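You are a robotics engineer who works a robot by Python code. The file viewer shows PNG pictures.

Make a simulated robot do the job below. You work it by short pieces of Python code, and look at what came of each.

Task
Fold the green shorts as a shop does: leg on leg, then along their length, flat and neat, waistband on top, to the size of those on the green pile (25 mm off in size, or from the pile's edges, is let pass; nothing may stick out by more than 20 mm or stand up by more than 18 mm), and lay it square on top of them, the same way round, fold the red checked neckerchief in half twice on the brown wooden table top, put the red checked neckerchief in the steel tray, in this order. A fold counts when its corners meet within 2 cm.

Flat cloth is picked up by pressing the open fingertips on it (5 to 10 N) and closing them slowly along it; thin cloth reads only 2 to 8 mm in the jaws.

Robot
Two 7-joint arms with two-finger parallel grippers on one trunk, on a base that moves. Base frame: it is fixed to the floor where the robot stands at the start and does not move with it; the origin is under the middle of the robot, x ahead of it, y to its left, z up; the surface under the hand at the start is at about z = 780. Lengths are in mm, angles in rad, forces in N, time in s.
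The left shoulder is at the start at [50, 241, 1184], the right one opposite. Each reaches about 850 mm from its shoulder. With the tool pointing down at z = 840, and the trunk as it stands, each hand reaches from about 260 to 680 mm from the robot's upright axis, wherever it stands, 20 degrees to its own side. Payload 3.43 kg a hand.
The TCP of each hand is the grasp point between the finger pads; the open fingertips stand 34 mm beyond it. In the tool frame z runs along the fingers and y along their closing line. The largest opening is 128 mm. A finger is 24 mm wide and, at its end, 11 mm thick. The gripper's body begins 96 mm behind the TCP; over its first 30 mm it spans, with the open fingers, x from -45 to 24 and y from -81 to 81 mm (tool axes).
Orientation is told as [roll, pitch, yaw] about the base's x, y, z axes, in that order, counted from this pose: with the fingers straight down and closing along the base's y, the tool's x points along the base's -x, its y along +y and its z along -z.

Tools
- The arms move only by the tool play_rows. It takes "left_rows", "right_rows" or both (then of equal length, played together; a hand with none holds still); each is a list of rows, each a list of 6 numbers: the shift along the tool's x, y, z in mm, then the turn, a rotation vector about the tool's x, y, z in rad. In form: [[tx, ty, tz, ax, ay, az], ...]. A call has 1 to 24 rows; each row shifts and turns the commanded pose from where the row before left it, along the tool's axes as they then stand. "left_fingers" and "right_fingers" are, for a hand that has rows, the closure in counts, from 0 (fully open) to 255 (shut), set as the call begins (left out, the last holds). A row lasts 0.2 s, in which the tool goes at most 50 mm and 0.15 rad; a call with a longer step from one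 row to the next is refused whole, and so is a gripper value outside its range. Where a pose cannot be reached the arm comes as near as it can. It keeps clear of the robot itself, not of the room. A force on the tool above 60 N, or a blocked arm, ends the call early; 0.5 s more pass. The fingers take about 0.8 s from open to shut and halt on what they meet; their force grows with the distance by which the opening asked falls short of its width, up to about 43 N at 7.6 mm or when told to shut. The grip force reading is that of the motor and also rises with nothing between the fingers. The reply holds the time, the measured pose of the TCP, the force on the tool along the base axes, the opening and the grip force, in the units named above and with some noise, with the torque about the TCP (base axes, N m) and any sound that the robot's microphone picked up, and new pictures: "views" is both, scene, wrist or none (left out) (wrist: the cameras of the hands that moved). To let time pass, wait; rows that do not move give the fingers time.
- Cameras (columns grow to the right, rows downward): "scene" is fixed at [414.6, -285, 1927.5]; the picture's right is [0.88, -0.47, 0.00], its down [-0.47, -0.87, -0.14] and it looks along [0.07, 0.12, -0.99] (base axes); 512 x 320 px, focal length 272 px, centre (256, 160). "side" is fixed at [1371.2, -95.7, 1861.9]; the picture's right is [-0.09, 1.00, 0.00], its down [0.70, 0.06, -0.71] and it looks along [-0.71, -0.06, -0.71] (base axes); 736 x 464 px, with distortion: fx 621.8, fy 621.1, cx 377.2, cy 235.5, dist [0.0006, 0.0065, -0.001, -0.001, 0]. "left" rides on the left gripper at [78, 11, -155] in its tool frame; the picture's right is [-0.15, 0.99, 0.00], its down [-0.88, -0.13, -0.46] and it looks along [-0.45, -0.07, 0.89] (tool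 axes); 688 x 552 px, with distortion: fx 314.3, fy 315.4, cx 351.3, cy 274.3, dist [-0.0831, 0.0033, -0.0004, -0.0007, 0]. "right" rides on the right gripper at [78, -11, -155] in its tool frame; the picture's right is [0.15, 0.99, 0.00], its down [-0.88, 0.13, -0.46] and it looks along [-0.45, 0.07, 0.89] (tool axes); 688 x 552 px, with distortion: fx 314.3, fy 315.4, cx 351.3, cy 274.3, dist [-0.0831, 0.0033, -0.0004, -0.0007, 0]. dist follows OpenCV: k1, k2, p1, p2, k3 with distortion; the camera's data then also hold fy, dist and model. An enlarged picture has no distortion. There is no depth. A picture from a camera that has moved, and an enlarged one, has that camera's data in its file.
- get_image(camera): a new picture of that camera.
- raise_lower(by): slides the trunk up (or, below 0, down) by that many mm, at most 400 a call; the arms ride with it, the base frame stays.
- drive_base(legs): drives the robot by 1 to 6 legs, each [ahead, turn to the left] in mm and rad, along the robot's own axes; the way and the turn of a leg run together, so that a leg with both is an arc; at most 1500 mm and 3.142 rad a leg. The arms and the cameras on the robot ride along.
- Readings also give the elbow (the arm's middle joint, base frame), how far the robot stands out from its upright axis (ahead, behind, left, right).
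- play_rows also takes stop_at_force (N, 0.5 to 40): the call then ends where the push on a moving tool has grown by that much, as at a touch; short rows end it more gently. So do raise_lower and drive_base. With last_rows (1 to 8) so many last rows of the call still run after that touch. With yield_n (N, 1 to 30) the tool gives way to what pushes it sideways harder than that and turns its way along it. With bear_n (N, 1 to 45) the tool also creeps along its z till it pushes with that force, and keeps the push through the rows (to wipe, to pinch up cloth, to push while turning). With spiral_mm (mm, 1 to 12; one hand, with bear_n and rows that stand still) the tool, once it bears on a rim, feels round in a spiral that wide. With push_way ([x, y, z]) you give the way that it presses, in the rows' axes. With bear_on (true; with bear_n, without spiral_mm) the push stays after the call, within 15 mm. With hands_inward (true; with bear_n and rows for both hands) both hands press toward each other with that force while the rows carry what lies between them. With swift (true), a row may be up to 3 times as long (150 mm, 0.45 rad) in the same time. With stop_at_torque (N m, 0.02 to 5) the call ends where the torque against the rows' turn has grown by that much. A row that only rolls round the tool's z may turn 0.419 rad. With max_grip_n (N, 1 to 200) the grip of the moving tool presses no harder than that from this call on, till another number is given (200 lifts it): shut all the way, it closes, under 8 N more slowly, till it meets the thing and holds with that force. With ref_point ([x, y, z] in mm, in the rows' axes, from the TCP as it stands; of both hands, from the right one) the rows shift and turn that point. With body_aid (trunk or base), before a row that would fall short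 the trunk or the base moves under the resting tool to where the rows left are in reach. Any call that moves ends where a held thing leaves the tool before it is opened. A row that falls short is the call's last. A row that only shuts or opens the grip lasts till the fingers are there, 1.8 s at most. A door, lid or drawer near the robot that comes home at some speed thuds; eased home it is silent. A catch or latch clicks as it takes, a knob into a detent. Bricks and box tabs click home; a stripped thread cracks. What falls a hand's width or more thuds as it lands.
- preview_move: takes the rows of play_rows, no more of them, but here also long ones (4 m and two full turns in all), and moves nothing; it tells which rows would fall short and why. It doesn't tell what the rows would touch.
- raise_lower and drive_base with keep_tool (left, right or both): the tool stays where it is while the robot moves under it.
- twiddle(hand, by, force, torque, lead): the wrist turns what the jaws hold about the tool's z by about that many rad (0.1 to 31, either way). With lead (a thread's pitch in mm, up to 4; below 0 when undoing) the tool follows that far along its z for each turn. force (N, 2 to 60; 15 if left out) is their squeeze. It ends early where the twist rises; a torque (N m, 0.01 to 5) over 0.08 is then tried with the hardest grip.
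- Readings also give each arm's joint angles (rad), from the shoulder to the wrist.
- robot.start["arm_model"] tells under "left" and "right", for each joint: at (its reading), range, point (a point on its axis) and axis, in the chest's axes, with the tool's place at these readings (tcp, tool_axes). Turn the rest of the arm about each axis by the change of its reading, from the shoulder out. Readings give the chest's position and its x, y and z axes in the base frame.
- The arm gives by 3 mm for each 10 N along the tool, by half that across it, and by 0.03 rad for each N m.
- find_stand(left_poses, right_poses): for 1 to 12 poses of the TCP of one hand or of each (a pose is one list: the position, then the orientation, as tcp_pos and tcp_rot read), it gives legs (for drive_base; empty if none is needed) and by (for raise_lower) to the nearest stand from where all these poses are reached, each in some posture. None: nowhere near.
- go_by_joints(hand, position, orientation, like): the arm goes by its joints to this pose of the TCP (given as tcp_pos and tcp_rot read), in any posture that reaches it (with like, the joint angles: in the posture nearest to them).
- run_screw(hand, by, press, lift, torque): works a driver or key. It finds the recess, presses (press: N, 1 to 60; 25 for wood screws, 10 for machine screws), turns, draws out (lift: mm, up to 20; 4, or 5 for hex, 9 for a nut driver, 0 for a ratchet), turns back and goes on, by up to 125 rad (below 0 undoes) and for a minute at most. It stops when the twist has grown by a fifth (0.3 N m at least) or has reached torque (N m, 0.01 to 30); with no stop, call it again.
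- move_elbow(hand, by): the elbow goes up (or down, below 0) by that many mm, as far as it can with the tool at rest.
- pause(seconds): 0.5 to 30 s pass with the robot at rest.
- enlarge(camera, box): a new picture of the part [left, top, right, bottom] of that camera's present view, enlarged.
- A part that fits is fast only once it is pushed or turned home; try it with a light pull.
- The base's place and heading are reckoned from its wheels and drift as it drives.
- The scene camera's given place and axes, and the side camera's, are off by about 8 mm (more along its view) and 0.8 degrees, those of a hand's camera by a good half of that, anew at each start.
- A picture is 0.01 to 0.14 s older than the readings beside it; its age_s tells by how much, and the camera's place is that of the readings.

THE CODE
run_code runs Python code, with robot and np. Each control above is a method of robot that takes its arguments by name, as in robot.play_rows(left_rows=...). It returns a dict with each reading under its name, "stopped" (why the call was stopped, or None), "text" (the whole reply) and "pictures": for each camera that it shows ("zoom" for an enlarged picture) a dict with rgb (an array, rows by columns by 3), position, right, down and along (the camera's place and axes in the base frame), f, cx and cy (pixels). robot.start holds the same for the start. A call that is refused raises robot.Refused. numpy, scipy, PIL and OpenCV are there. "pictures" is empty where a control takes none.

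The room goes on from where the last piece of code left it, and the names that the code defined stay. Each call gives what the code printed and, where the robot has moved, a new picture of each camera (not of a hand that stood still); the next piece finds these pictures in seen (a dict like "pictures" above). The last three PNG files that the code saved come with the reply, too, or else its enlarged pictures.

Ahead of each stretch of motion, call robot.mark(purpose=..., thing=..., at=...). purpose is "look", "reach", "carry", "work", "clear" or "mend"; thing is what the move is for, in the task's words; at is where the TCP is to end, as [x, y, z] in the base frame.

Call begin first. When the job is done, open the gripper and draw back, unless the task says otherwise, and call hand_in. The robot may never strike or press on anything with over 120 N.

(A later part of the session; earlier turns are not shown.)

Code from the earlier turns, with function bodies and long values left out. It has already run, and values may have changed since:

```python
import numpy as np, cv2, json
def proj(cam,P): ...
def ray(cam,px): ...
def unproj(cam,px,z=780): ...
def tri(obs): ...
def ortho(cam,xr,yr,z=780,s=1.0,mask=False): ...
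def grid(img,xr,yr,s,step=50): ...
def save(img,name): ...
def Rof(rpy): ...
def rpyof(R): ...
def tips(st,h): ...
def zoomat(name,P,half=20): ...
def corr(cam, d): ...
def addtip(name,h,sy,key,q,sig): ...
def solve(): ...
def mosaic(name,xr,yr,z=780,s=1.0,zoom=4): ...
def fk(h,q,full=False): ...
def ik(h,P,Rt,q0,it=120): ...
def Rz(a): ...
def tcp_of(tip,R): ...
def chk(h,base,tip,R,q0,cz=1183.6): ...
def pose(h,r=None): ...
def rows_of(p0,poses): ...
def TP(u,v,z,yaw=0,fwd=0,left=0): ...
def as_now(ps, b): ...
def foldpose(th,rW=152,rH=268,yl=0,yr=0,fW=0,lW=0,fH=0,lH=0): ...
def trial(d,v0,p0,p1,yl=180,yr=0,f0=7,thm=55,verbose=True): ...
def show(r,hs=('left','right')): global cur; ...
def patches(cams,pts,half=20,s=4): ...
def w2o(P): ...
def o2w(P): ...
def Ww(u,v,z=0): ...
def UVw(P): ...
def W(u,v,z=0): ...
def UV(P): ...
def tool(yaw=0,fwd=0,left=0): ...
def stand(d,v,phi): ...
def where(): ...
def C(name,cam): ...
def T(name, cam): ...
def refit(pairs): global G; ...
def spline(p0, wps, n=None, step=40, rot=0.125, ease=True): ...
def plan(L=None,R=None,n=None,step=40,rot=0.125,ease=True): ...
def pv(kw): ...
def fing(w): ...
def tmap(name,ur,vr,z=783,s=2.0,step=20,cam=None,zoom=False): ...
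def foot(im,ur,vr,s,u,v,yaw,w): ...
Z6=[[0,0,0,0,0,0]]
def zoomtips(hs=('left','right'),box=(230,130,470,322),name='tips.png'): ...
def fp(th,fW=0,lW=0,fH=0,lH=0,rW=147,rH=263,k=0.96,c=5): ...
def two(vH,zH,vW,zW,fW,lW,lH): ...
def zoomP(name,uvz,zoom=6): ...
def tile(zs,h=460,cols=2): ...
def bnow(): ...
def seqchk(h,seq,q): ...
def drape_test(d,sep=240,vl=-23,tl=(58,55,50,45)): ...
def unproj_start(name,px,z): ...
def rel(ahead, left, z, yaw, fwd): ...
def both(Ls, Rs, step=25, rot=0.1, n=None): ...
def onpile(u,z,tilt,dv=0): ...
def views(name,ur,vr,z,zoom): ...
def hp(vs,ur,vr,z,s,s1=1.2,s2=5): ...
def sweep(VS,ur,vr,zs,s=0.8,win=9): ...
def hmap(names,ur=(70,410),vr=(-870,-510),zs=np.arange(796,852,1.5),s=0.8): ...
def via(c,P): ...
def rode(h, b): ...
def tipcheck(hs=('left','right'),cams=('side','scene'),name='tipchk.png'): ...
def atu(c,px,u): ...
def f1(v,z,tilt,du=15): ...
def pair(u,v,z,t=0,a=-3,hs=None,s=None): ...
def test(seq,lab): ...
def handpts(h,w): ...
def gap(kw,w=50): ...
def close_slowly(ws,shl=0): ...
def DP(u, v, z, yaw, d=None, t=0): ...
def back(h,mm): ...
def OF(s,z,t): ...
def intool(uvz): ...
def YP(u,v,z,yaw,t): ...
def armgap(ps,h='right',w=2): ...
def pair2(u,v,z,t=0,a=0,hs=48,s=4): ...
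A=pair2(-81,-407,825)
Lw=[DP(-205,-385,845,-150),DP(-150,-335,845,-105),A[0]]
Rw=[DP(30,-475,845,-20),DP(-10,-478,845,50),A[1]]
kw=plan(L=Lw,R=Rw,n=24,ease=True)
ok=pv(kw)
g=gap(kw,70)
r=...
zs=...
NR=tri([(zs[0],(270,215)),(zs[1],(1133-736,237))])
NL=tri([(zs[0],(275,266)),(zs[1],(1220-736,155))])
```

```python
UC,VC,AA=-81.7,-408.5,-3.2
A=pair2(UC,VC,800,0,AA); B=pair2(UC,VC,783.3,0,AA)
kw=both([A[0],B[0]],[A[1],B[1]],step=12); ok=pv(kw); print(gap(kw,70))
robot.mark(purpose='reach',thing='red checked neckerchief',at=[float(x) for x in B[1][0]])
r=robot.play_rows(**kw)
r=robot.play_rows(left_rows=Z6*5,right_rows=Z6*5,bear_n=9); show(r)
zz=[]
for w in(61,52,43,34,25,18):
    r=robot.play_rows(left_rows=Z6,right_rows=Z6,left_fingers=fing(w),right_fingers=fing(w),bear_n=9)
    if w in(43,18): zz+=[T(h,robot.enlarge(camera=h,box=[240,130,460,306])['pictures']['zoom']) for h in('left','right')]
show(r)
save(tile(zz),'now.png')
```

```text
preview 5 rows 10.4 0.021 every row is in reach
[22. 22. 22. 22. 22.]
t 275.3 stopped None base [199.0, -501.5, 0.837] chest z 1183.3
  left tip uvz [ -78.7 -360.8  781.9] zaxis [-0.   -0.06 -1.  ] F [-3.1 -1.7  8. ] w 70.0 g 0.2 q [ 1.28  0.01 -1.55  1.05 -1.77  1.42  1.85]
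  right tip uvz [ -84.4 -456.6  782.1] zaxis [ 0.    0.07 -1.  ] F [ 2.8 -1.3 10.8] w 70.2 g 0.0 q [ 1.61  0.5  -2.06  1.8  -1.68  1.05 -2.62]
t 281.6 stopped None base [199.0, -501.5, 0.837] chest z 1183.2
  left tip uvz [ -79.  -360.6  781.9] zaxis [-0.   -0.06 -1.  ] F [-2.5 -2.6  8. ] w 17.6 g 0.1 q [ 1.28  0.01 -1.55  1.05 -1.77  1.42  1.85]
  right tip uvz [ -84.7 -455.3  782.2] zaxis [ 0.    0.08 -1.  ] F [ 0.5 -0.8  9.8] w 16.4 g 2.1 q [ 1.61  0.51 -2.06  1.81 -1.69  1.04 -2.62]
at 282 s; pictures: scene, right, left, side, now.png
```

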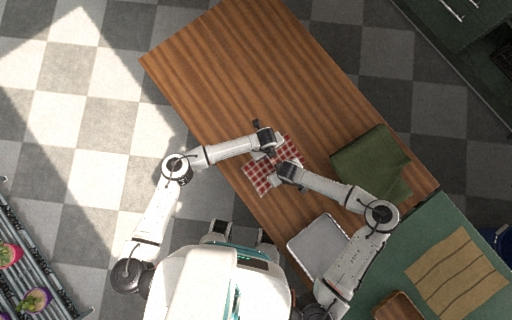

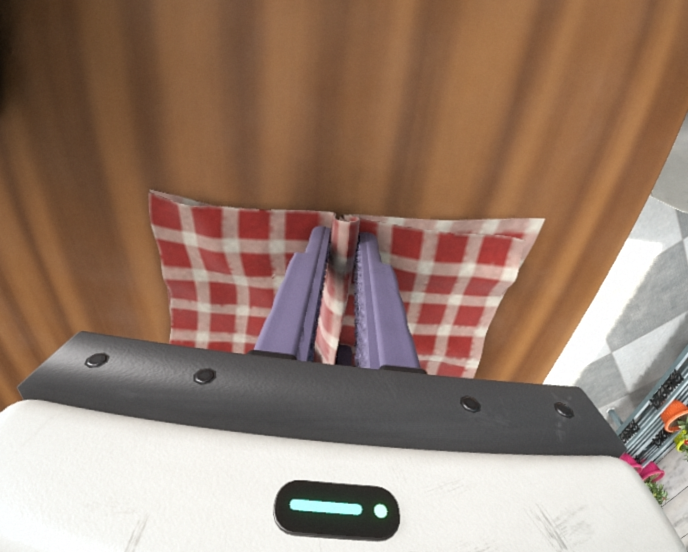

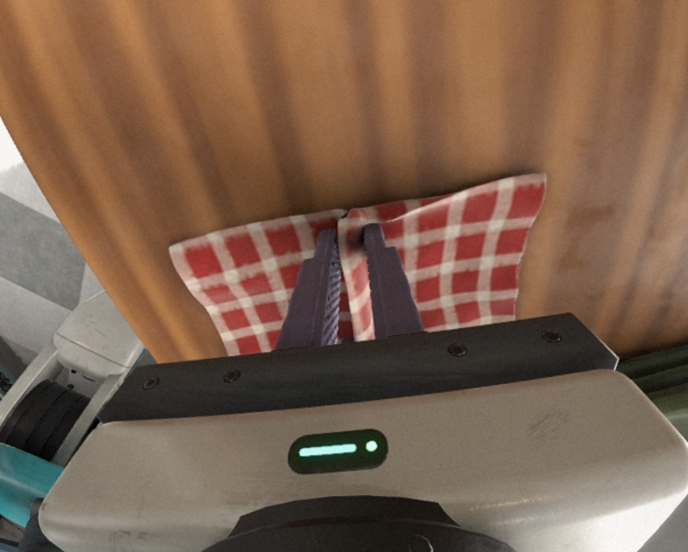

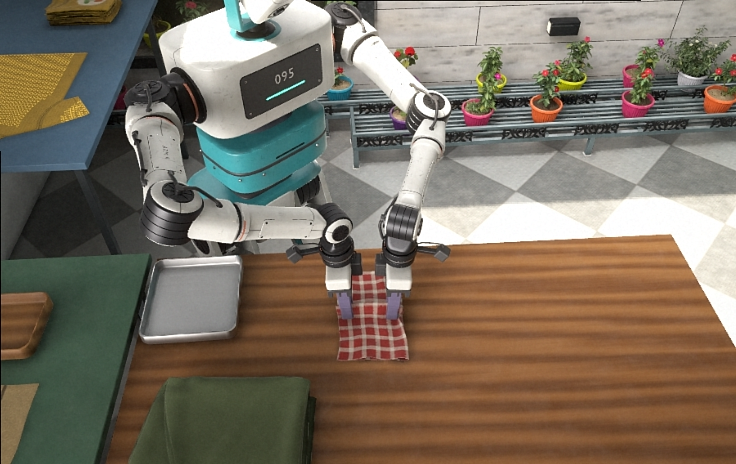

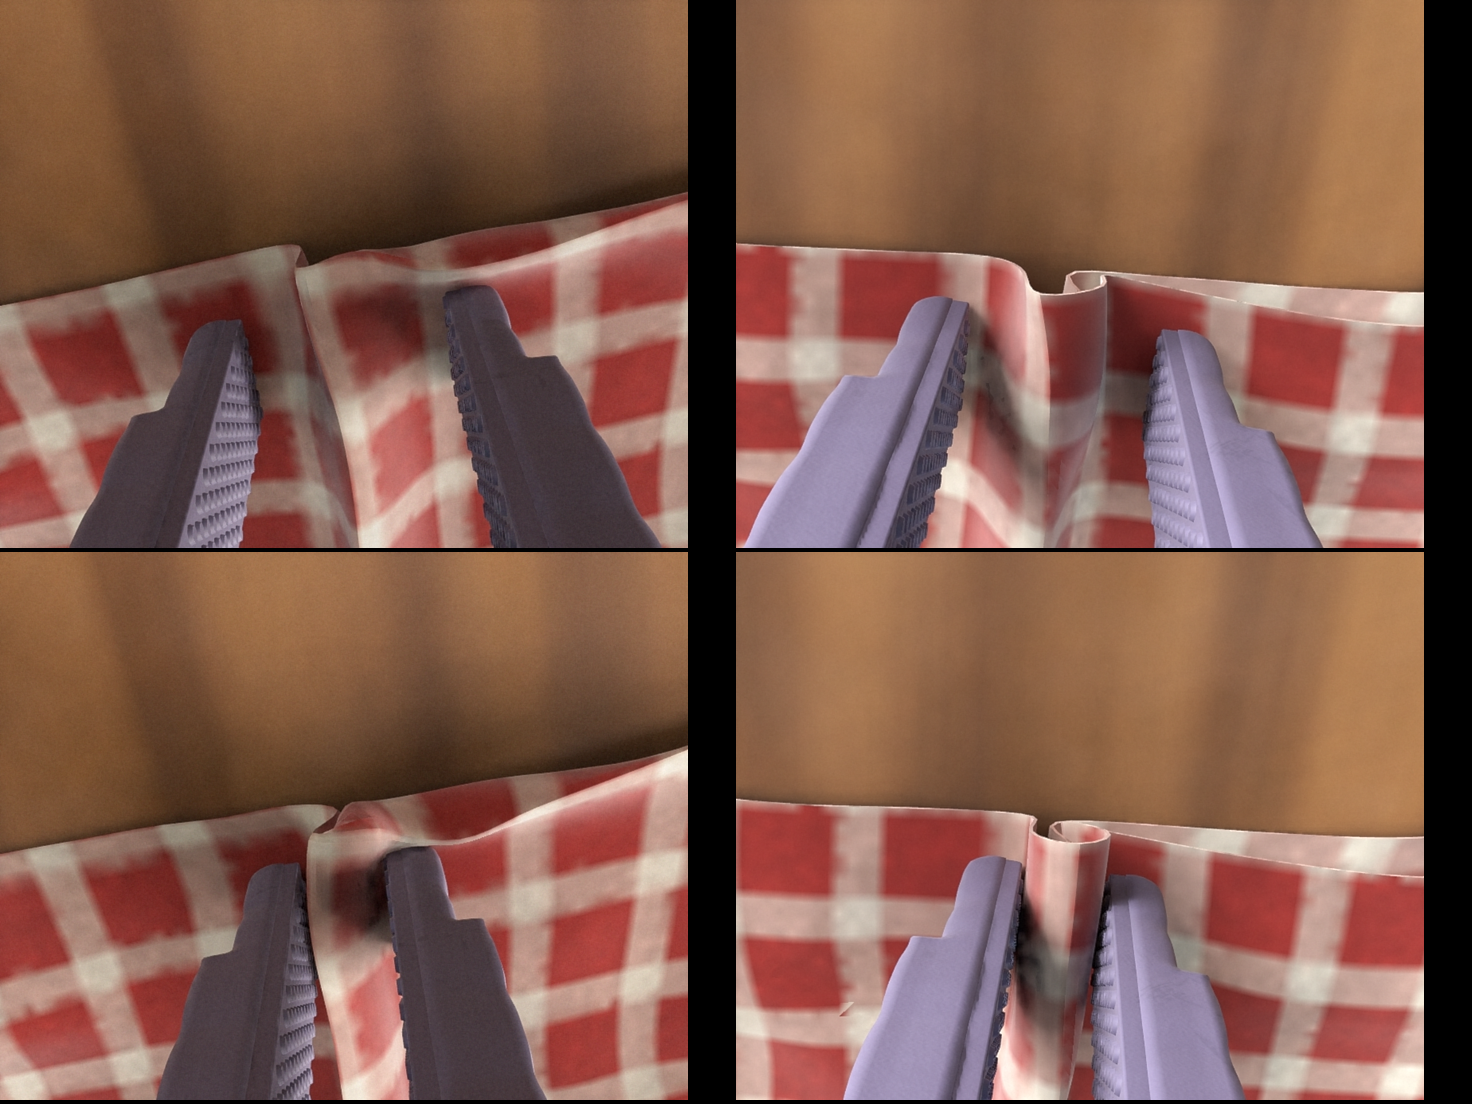

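```python
za=T('right',robot.enlarge(camera='right',box=[305,190,385,254])['pictures']['zoom']); zb=zoomP('side',(-82,-410,800),9)
r=robot.play_rows(left_rows=Z6,right_rows=Z6,left_fingers=fing(12),right_fingers=fing(12),bear_n=9)
r=robot.play_rows(left_rows=Z6*4,right_rows=Z6*4,left_fingers=255,right_fingers=255,bear_n=8); show(r)
B=pair2(UC,VC,788,0,AA); kw=both([B[0]],[B[1]],n=3)
r=robot.play_rows(left_rows=kw['left_rows']+Z6*2,right_rows=kw['right_rows']+Z6*2); show(r)
zc=T('right',robot.enlarge(camera='right',box=[305,190,385,254])['pictures']['zoom']); zd=zoomP('side',(-82,-410,800),9)
save(tile([za,zb,zc,zd]),'now.png')
```

```text
t 288.4 stopped None base [199.0, -501.5, 0.837] chest z 1183.1
  left tip uvz [ -78.4 -361.6  782.2] zaxis [ 0.   -0.07 -1.  ] F [-1.3 -2.6  8.2] w 3.4 g 8.5 q [ 1.28  0.01 -1.55  1.06 -1.77  1.42  1.86]
  right tip uvz [ -83.3 -454.2  782.7] zaxis [ 0.01  0.08 -1.  ] F [1.6 0.  7.4] w 2.8 g 42.7 q [ 1.61  0.5  -2.05  1.8  -1.69  1.05 -2.62]
t 289.5 stopped None base [199.0, -501.5, 0.837] chest z 1183.1
  left tip uvz [ -79.5 -361.3  784.5] zaxis [-0.01 -0.07 -1.  ] F [-1.3 -6.   1.6] w 3.4 g 8.2 q [ 1.28  0.01 -1.54  1.05 -1.76  1.43  1.85]
  right tip uvz [ -84.6 -456.3  784.3] zaxis [-0.    0.07 -1.  ] F [ 2.   2.8 -0.3] w 2.8 g 43.1 q [ 1.61  0.51 -2.05  1.81 -1.67  1.05 -2.63]
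at 290 s; pictures: scene, right, left, side, now.png
```

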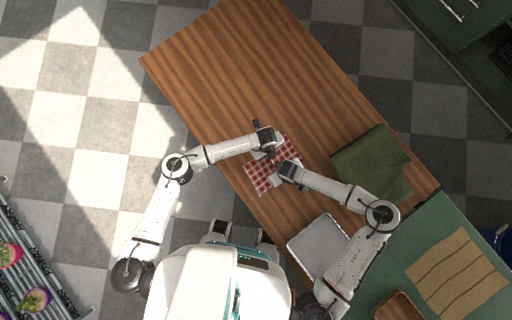

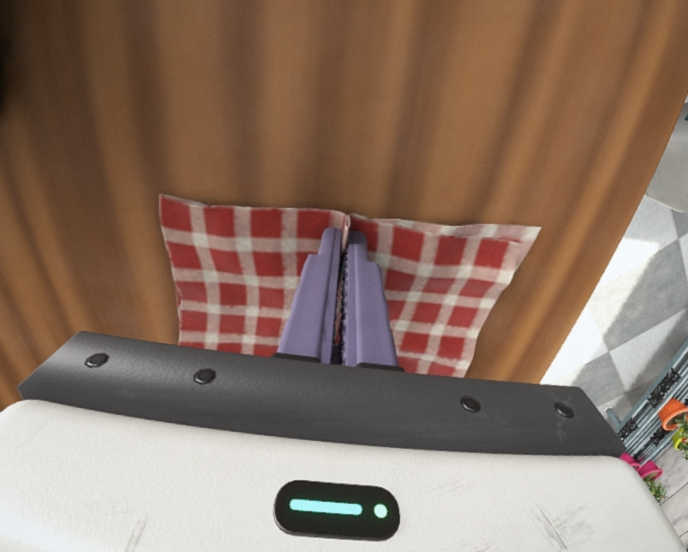

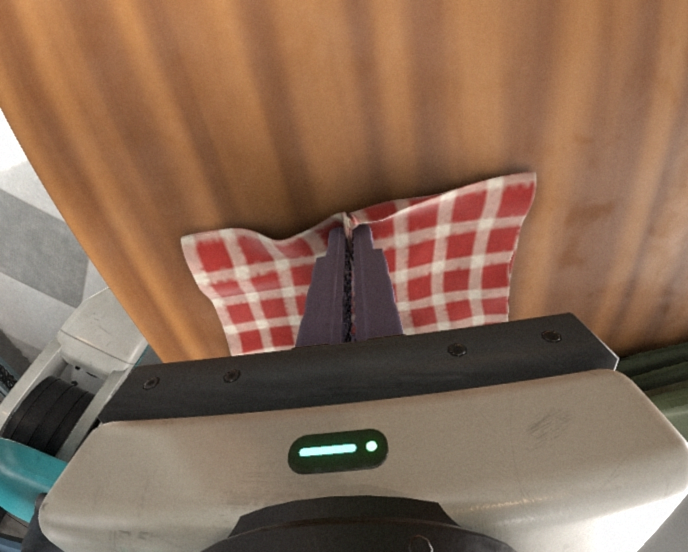

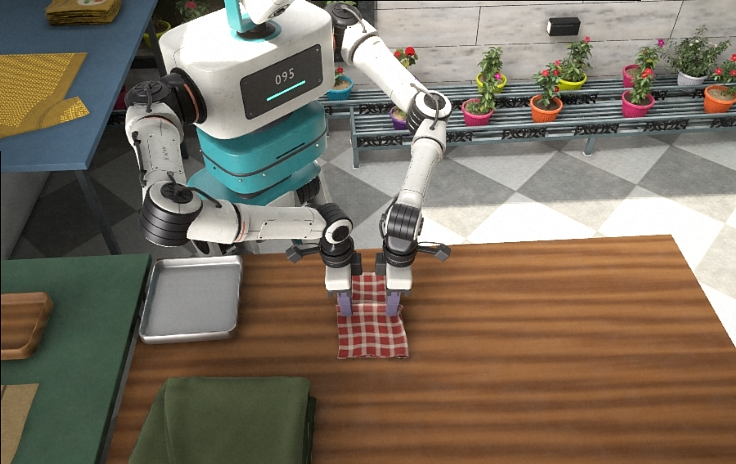

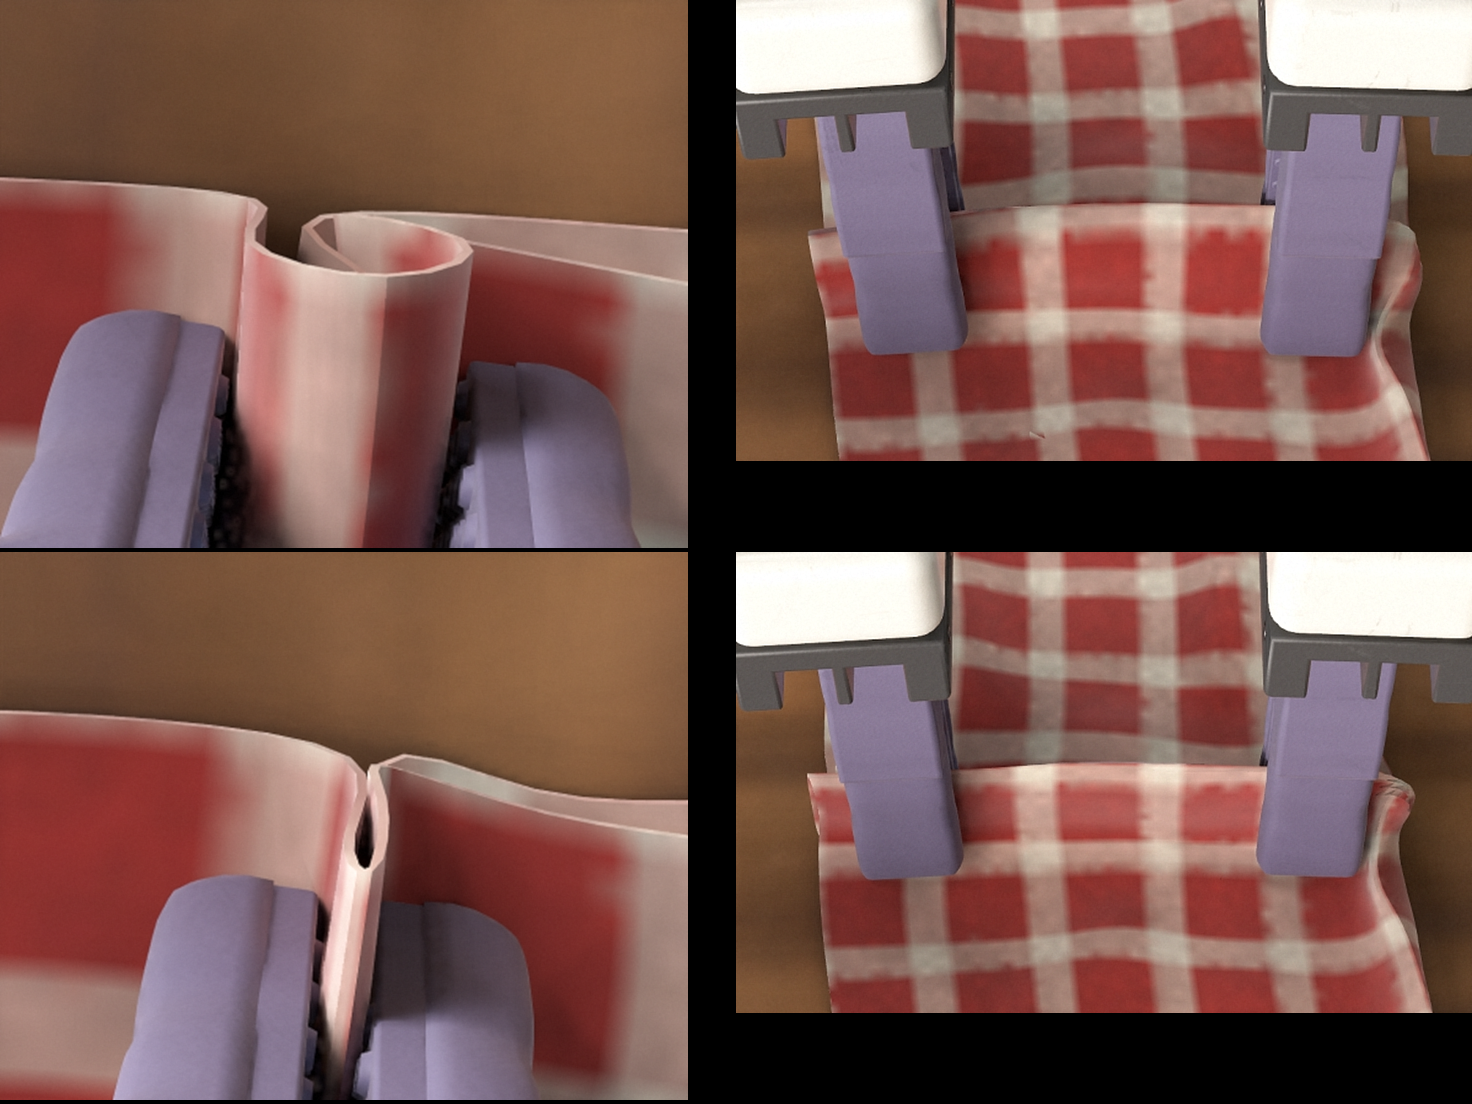

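```python
P1=pair2(UC,VC,835,0,AA,hs=47.5); kw=both([P1[0]],[P1[1]],step=14)
robot.mark(purpose='work',thing='red checked neckerchief',at=[float(x) for x in pair2(15,VC,915,20,AA)[1][0]])
r=robot.play_rows(**kw); show(r)
zz=[T(h,robot.enlarge(camera=h,box=[170,80,530,368])['pictures']['zoom']) for h in('left','right')]
save(tile(zz),'now.png')
```

```text
t 291.0 stopped None base [199.0, -501.5, 0.837] chest z 1183.1
  left tip uvz [ -79.  -361.5  834.6] zaxis [-0.01 -0.07 -1.  ] F [-1.6 -4.7  0.5] w 3.2 g 8.8 q [ 1.36  0.03 -1.5   1.12 -1.72  1.51  1.88]
  right tip uvz [ -84.6 -456.6  834.2] zaxis [ 0.01  0.07 -1.  ] F [ 0.9  3.4 -3. ] w 2.8 g 42.8 q [ 1.71  0.54 -2.    1.87 -1.6   1.14 -2.62]
at 291 s; pictures: scene, right, left, side, now.png
```

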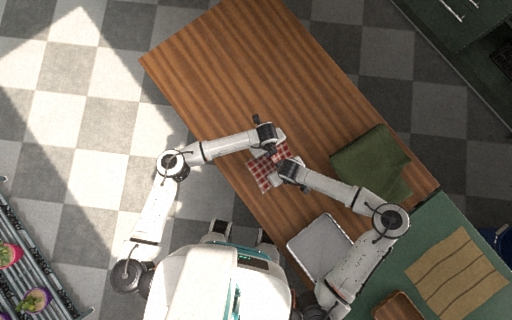

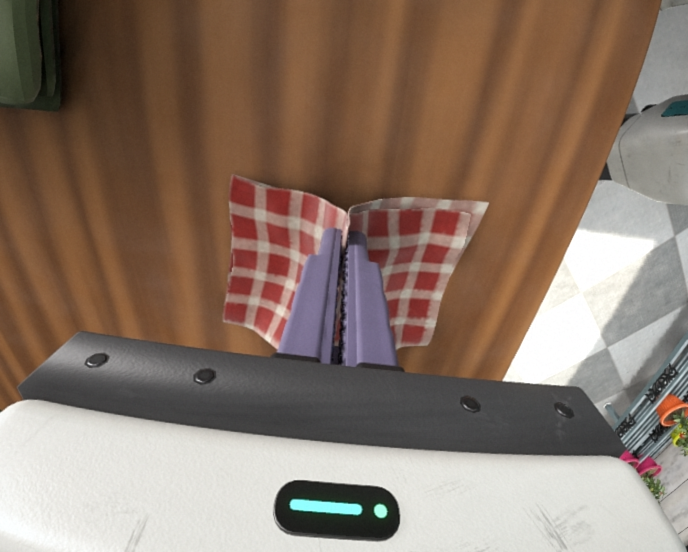

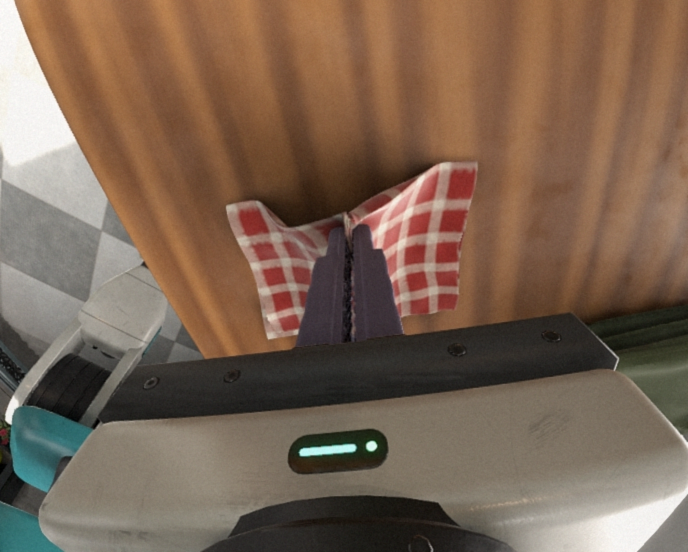

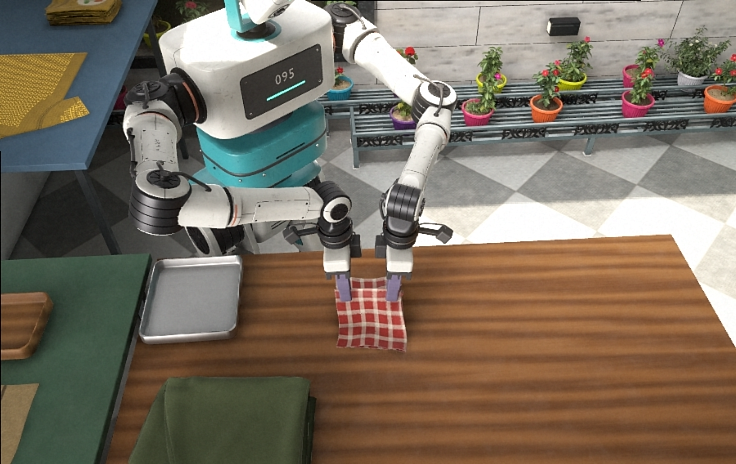

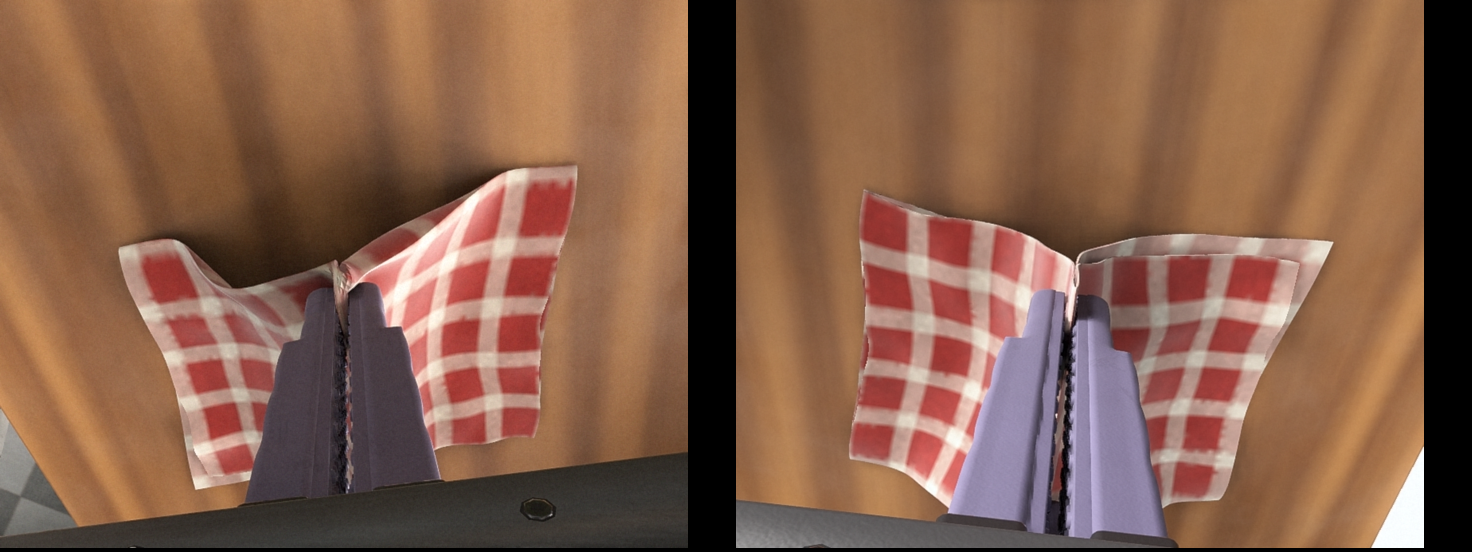

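```python
HS2=46.8
Ps=[pair2(-72,VC,890,3,-2.5,hs=HS2),pair2(-35,VC,915,9,-1.5,hs=HS2),pair2(20,VC,912,16,0,hs=HS2)]
kw=both([p[0] for p in Ps],[p[1] for p in Ps],step=16); ok=pv(kw); print(gap(kw,3))
if ok:
    r=robot.play_rows(**kw); show(r)
    zz=[T(h,robot.enlarge(camera=h,box=[230,100,470,292])['pictures']['zoom']) for h in('left','right')]
    zs=[zoomP('side',(20,-410,850),6),zoomP('scene',(20,-410,830),6)]
    save(tile(zz+zs),'now.png')
```

```text
preview 12 rows 17.5 0.039 every row is in reach
[22. 22. 21. 21. 20. 20. 20. 20. 20. 20. 20. 20.]
t 293.9 stopped None base [199.0, -501.5, 0.837] chest z 1183.3
  left tip uvz [  19.4 -360.1  912.4] zaxis [ 0.28 -0.07 -0.96] F [ 0.1 -3.9  0.8] w 3.2 g 7.1 q [ 1.46 -0.05 -1.42  1.   -1.77  1.36  1.89]
  right tip uvz [  19.1 -455.3  911.3] zaxis [ 0.27  0.06 -0.96] F [-0.5  1.5 -0.6] w 2.8 g 43.3 q [ 1.88  0.58 -2.    1.82 -1.66  1.29 -2.78]
at 294 s; pictures: scene, right, left, side, now.png
```

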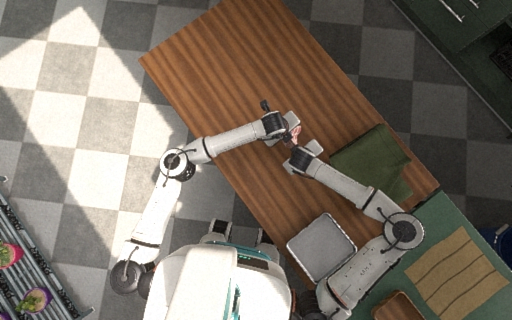

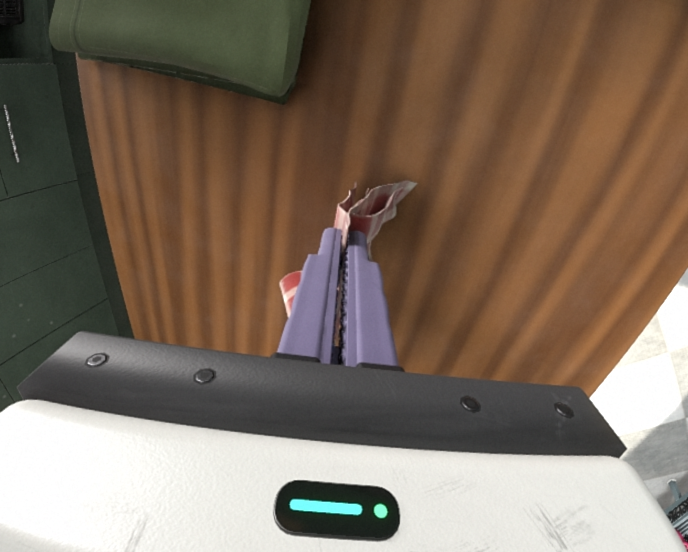

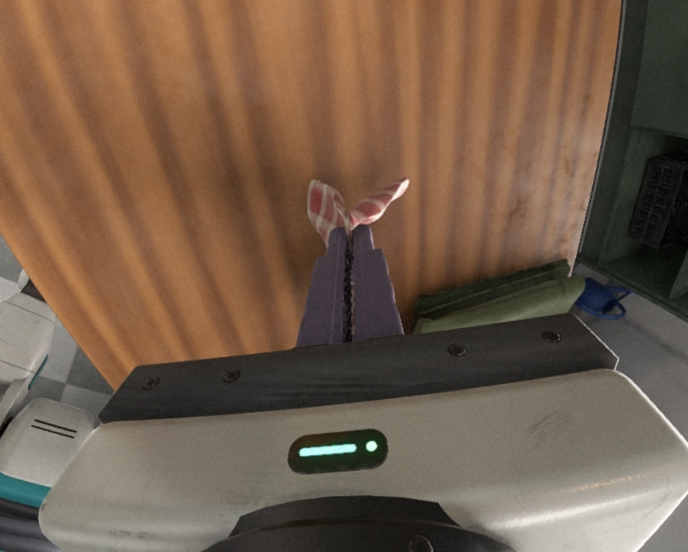

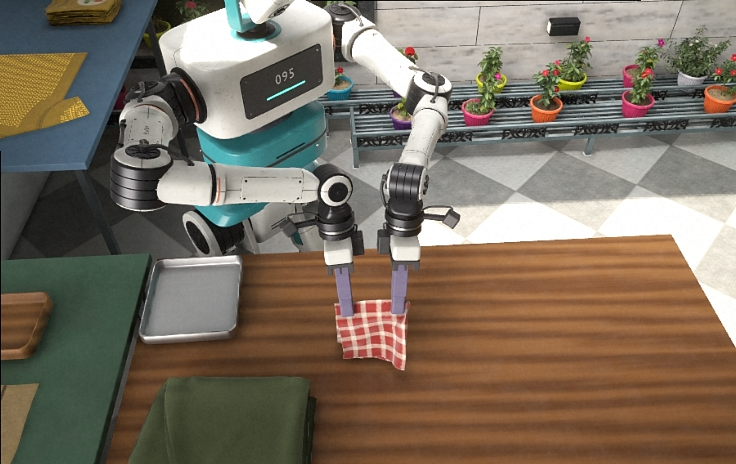

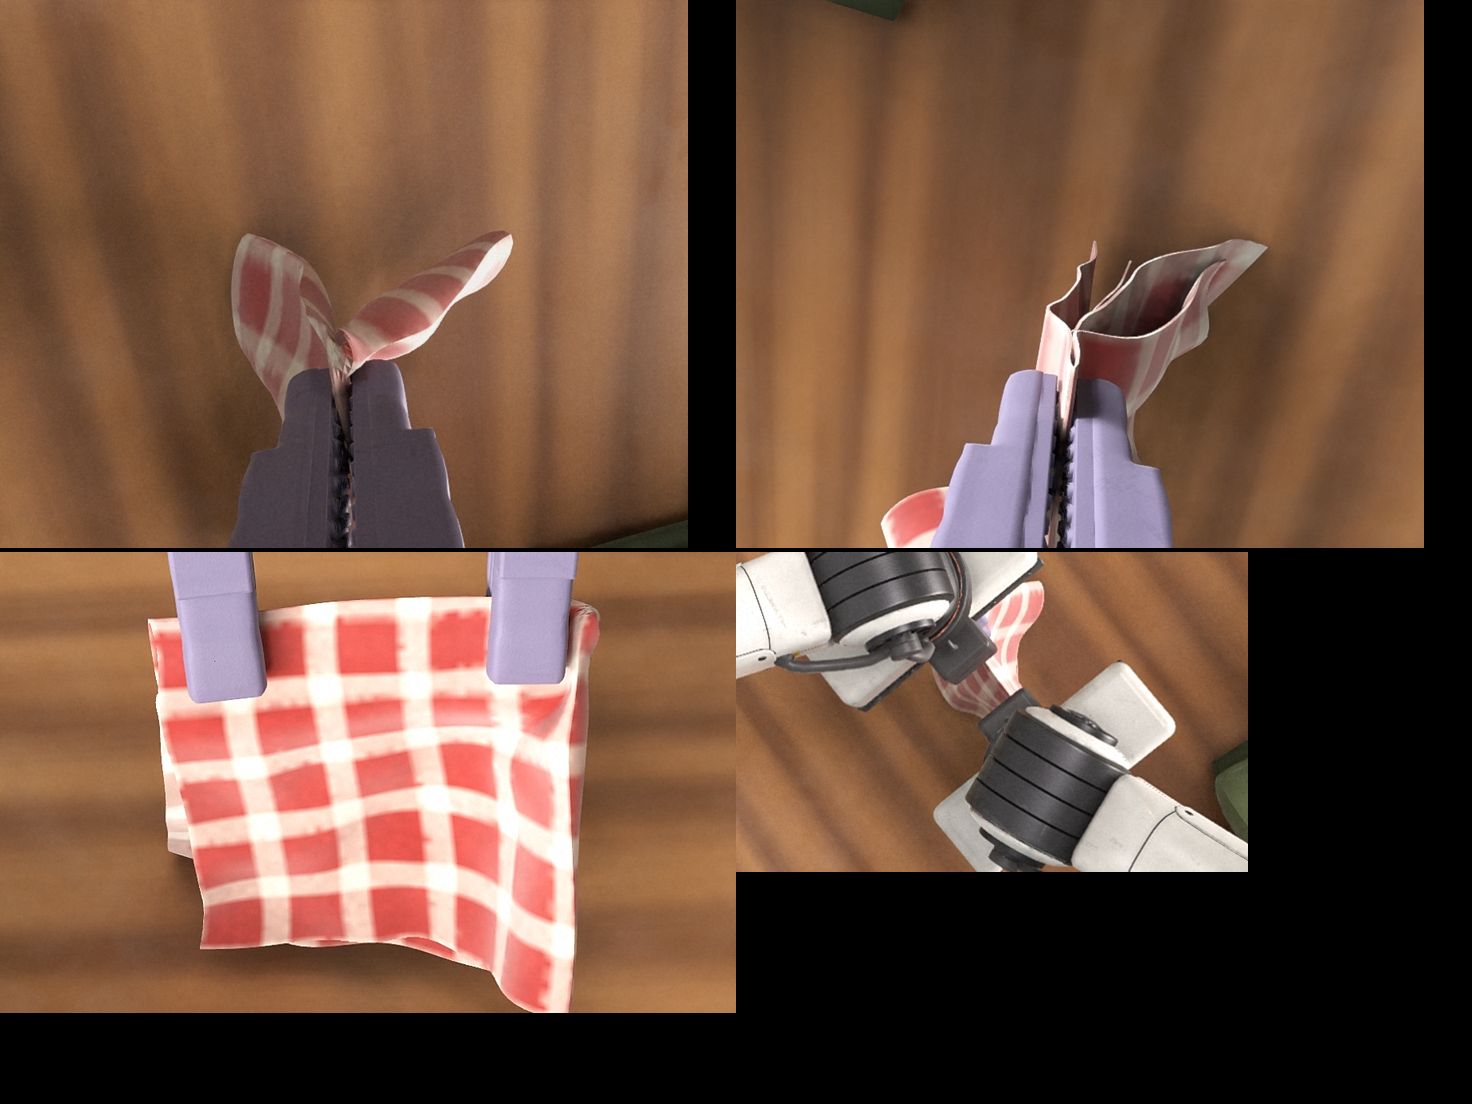

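```python
zz=[T(h,robot.enlarge(camera=h,box=[230,100,470,292])['pictures']['zoom']) for h in('left','right')]
zs=[zoomP('side',(20,-410,835),5.5),zoomP('scene',(20,-410,830),6)]
save(tile(zz+zs),'now.png')
for n,c,px in(('Mn',zz[0],(250,234)),('Mf',zz[0],(510,234)),('NL',zz[1],(1267-736,247)),('NR',zz[1],(1225-736,262)),('FR',zz[1],(1094-736,241)),('FL',zz[1],(1131-736,261))):
    print(n,[unproj(c,px,z).round(0) for z in(797,807)])
```

```text
Mn [array([  21., -343.,  797.]), array([  20., -340.,  807.])]
Mf [array([ 118., -364.,  797.]), array([ 114., -361.,  807.])]
NL [array([ -10., -478.,  797.]), array([ -11., -480.,  807.])]
NR [array([   2., -470.,  797.]), array([   1., -473.,  807.])]
FR [array([  46., -467.,  797.]), array([  44., -470.,  807.])]
FL [array([  33., -464.,  797.]), array([  31., -466.,  807.])]
at 295 s; pictures: now.png
```

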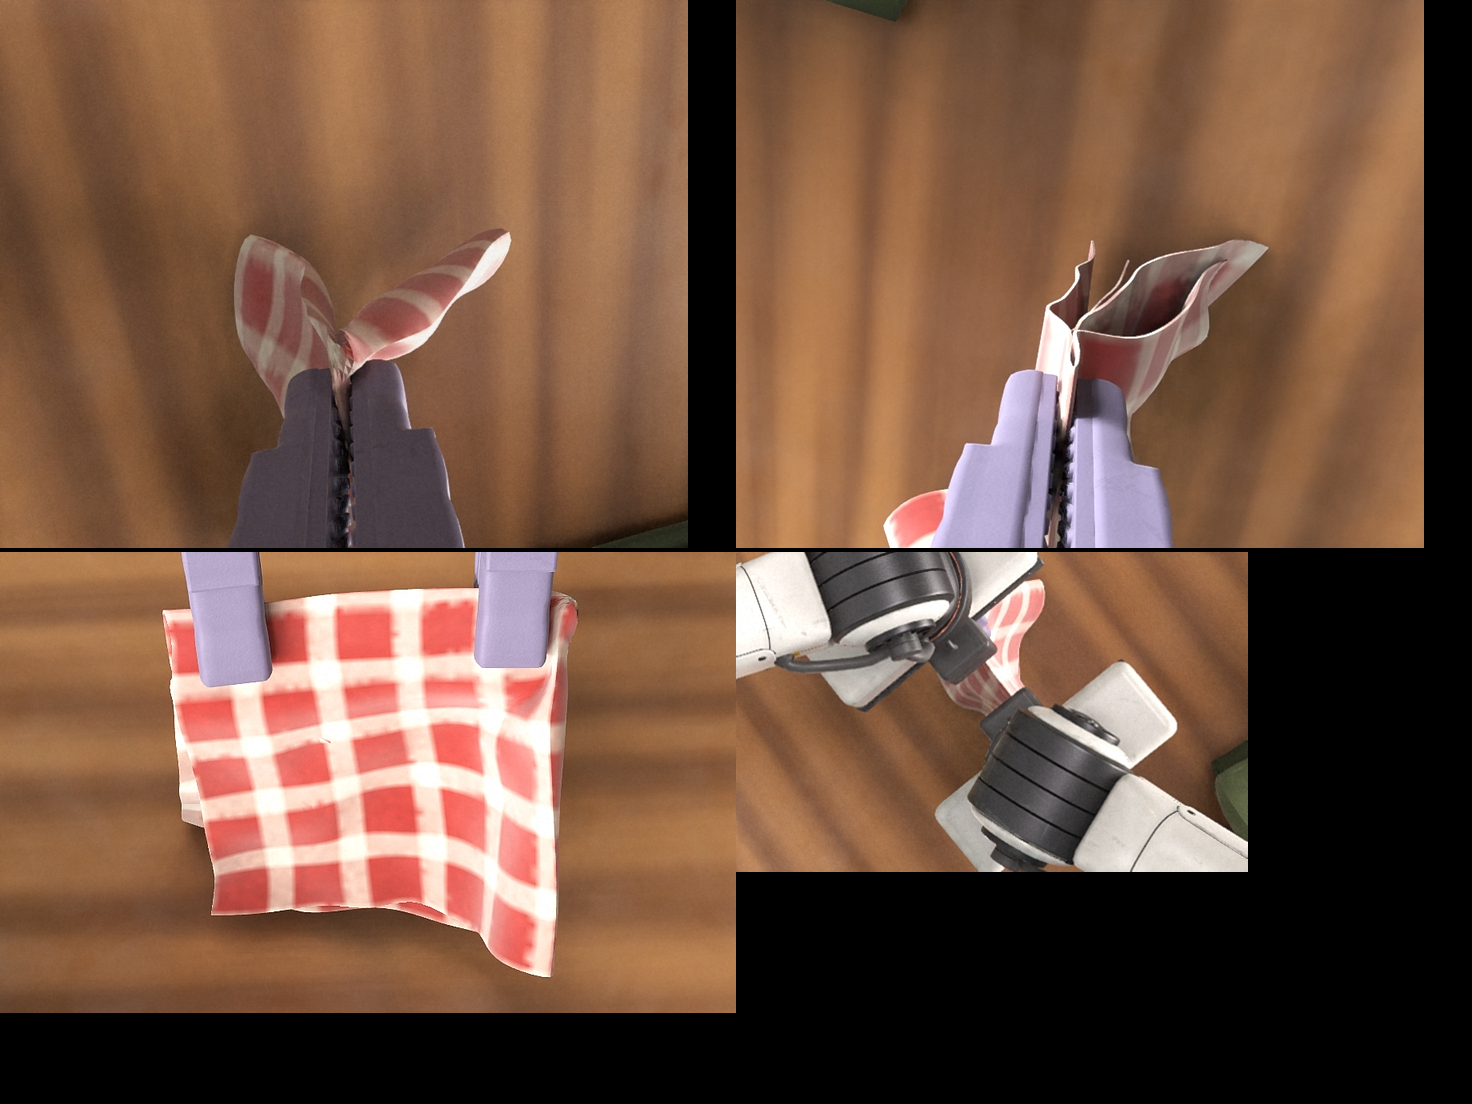

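```python
pts=[(23,911,22),(27,909,29),(27,905,35),(0,892,37),(-30,874,39),(-58,853,41),(-82,832,43),(-102,814,44),(-116,802,45),(-123,796,45)]
Ps=[pair2(u,VC,z,t,0,hs=HS2) for u,z,t in pts]
kw=dict(left_rows=rows_of(pose('left'),[p[0] for p in Ps]),right_rows=rows_of(pose('right'),[p[1] for p in Ps]))
ok=pv(kw); print(gap(kw,3))
if ok:
    robot.mark(purpose='work',thing='red checked neckerchief',at=[float(x) for x in Ps[-1][1][0]])
    r=robot.play_rows(**kw); show(r)
    zz=[T(h,robot.enlarge(camera=h,box=[200,80,520,336])['pictures']['zoom']) for h in('left','right')]
    zs=[zoomP('side',(-60,-410,790),6.5),zoomP('scene',(-60,-410,785),7)]
    save(tile(zz+zs),'now.png')
```

```text
preview 10 rows 36.2 0.122 every row is in reach
[20. 20. 20. 20. 20. 20. 20. 20. 20. 20.]
t 297.4 stopped None base [199.0, -501.5, 0.837] chest z 1183.5
  left tip uvz [-122.6 -361.4  795.9] zaxis [ 0.71 -0.08 -0.7 ] F [-0.3 -0.1  1.4] w 3.0 g 7.5 q [ 0.95  0.66 -1.56  2.   -2.73  0.82  2.46]
  right tip uvz [-122.1 -455.4  796. ] zaxis [ 0.71  0.06 -0.7 ] F [ 2.2  0.8 -0.8] w 2.8 g 43.3 q [ 1.55 -0.12 -2.24  1.9  -2.14  1.7  -1.83]
at 297 s; pictures: scene, right, left, side, now.png
```

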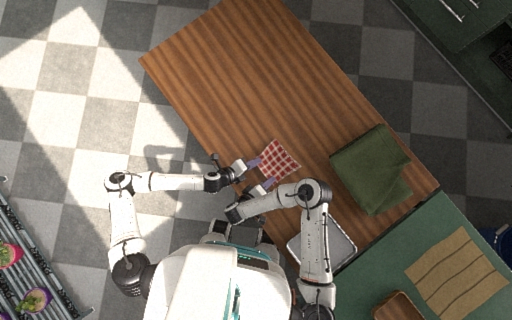

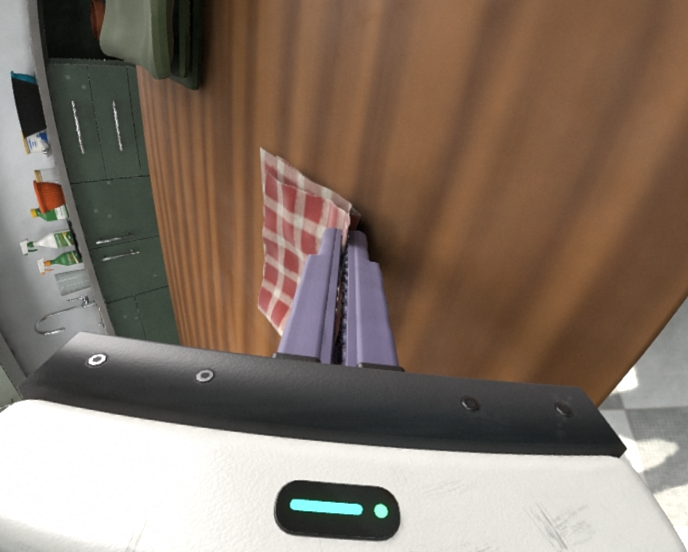

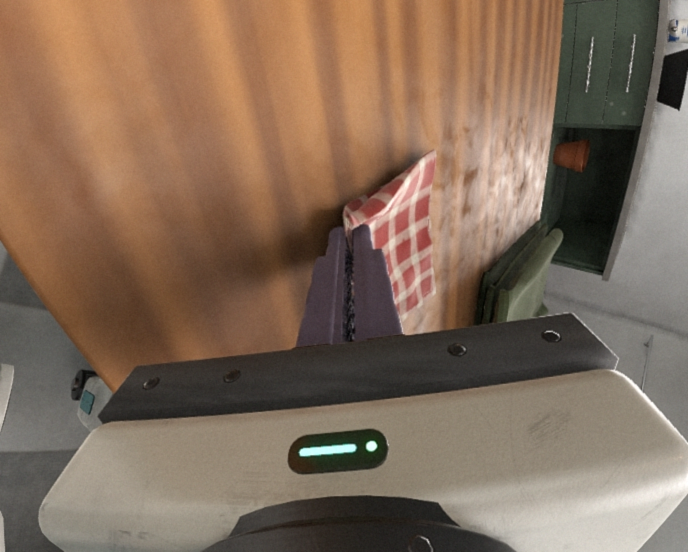

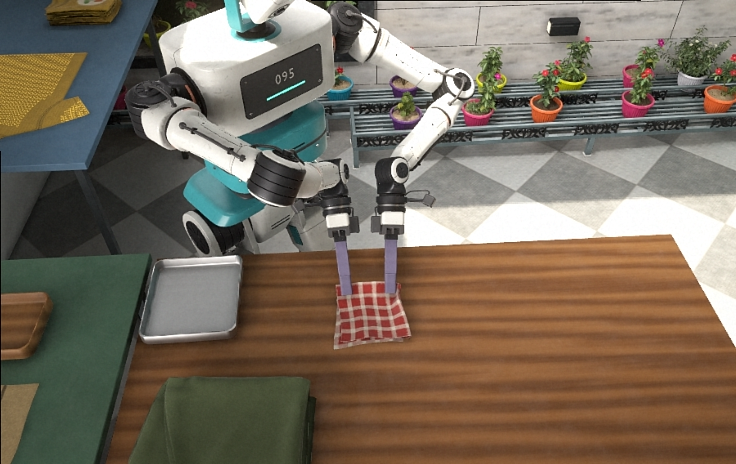

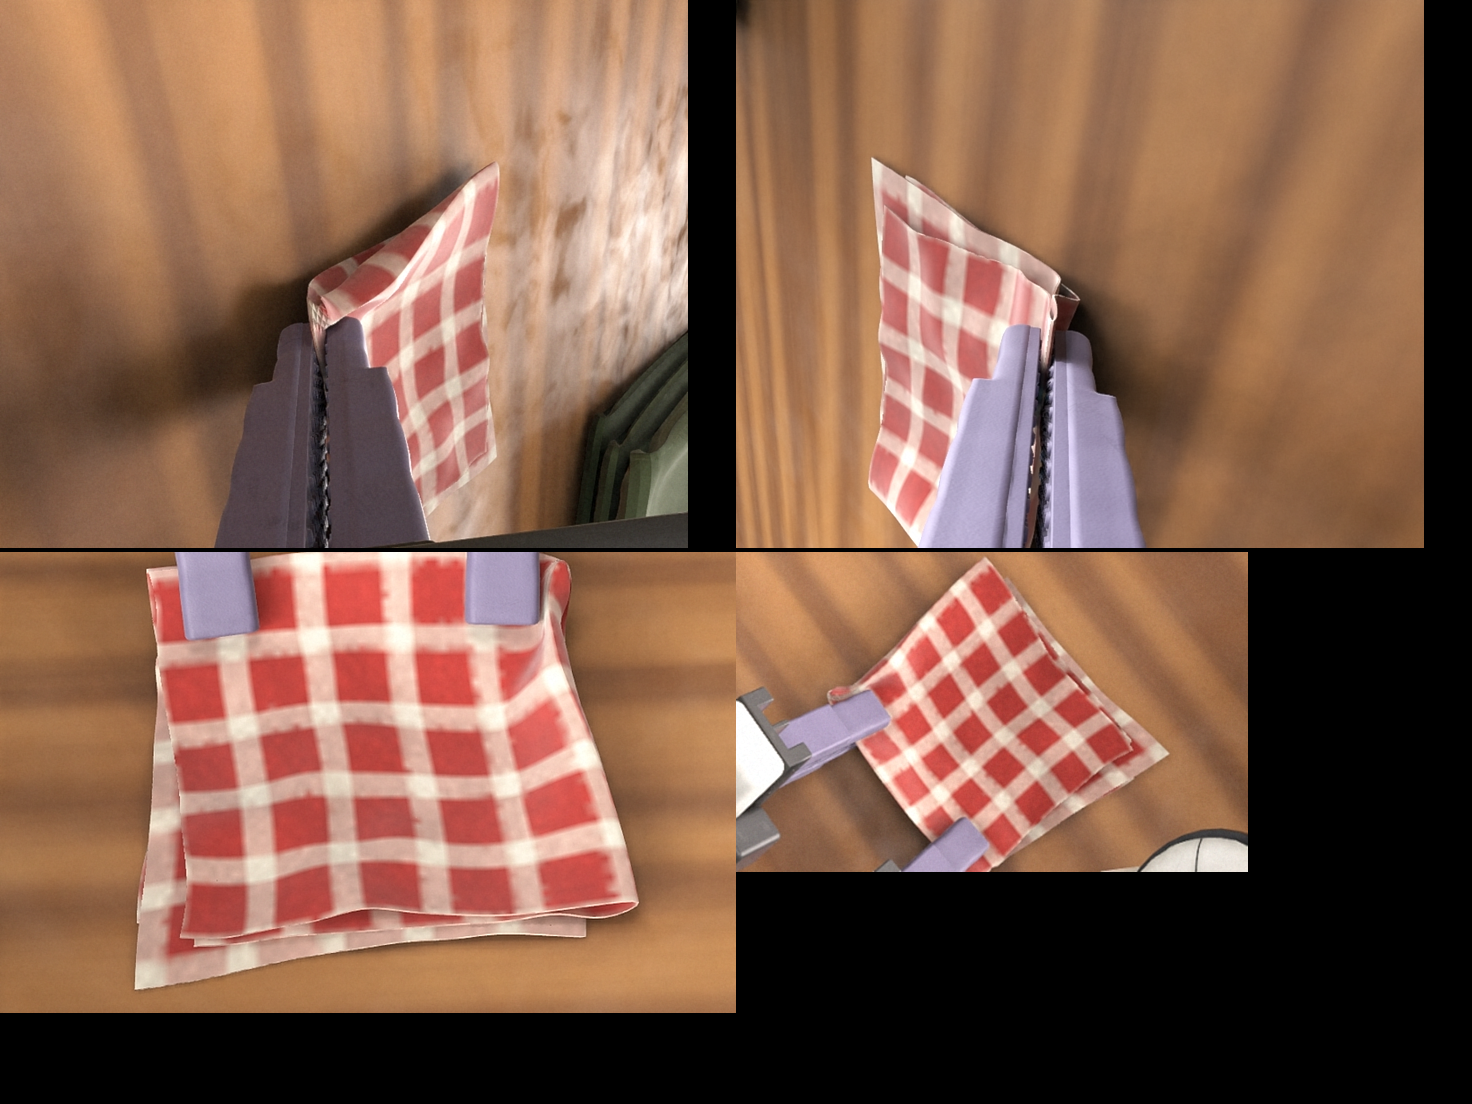

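```python
z1=zoomP('side',(-15,-470,782),14); z2=zoomP('right',(-30,-475,782),5); z3=zoomP('side',(-20,-345,782),14); z4=zoomP('right',(-115,-480,790),6)
save(tile([z1,z2,z3,z4]),'now.png')
save(tmap('scene',(-160,30),(-510,-310),783,4.5,10,zoom=10),'map.png')
```

```text
at 297 s; pictures: now.png, map.png
```

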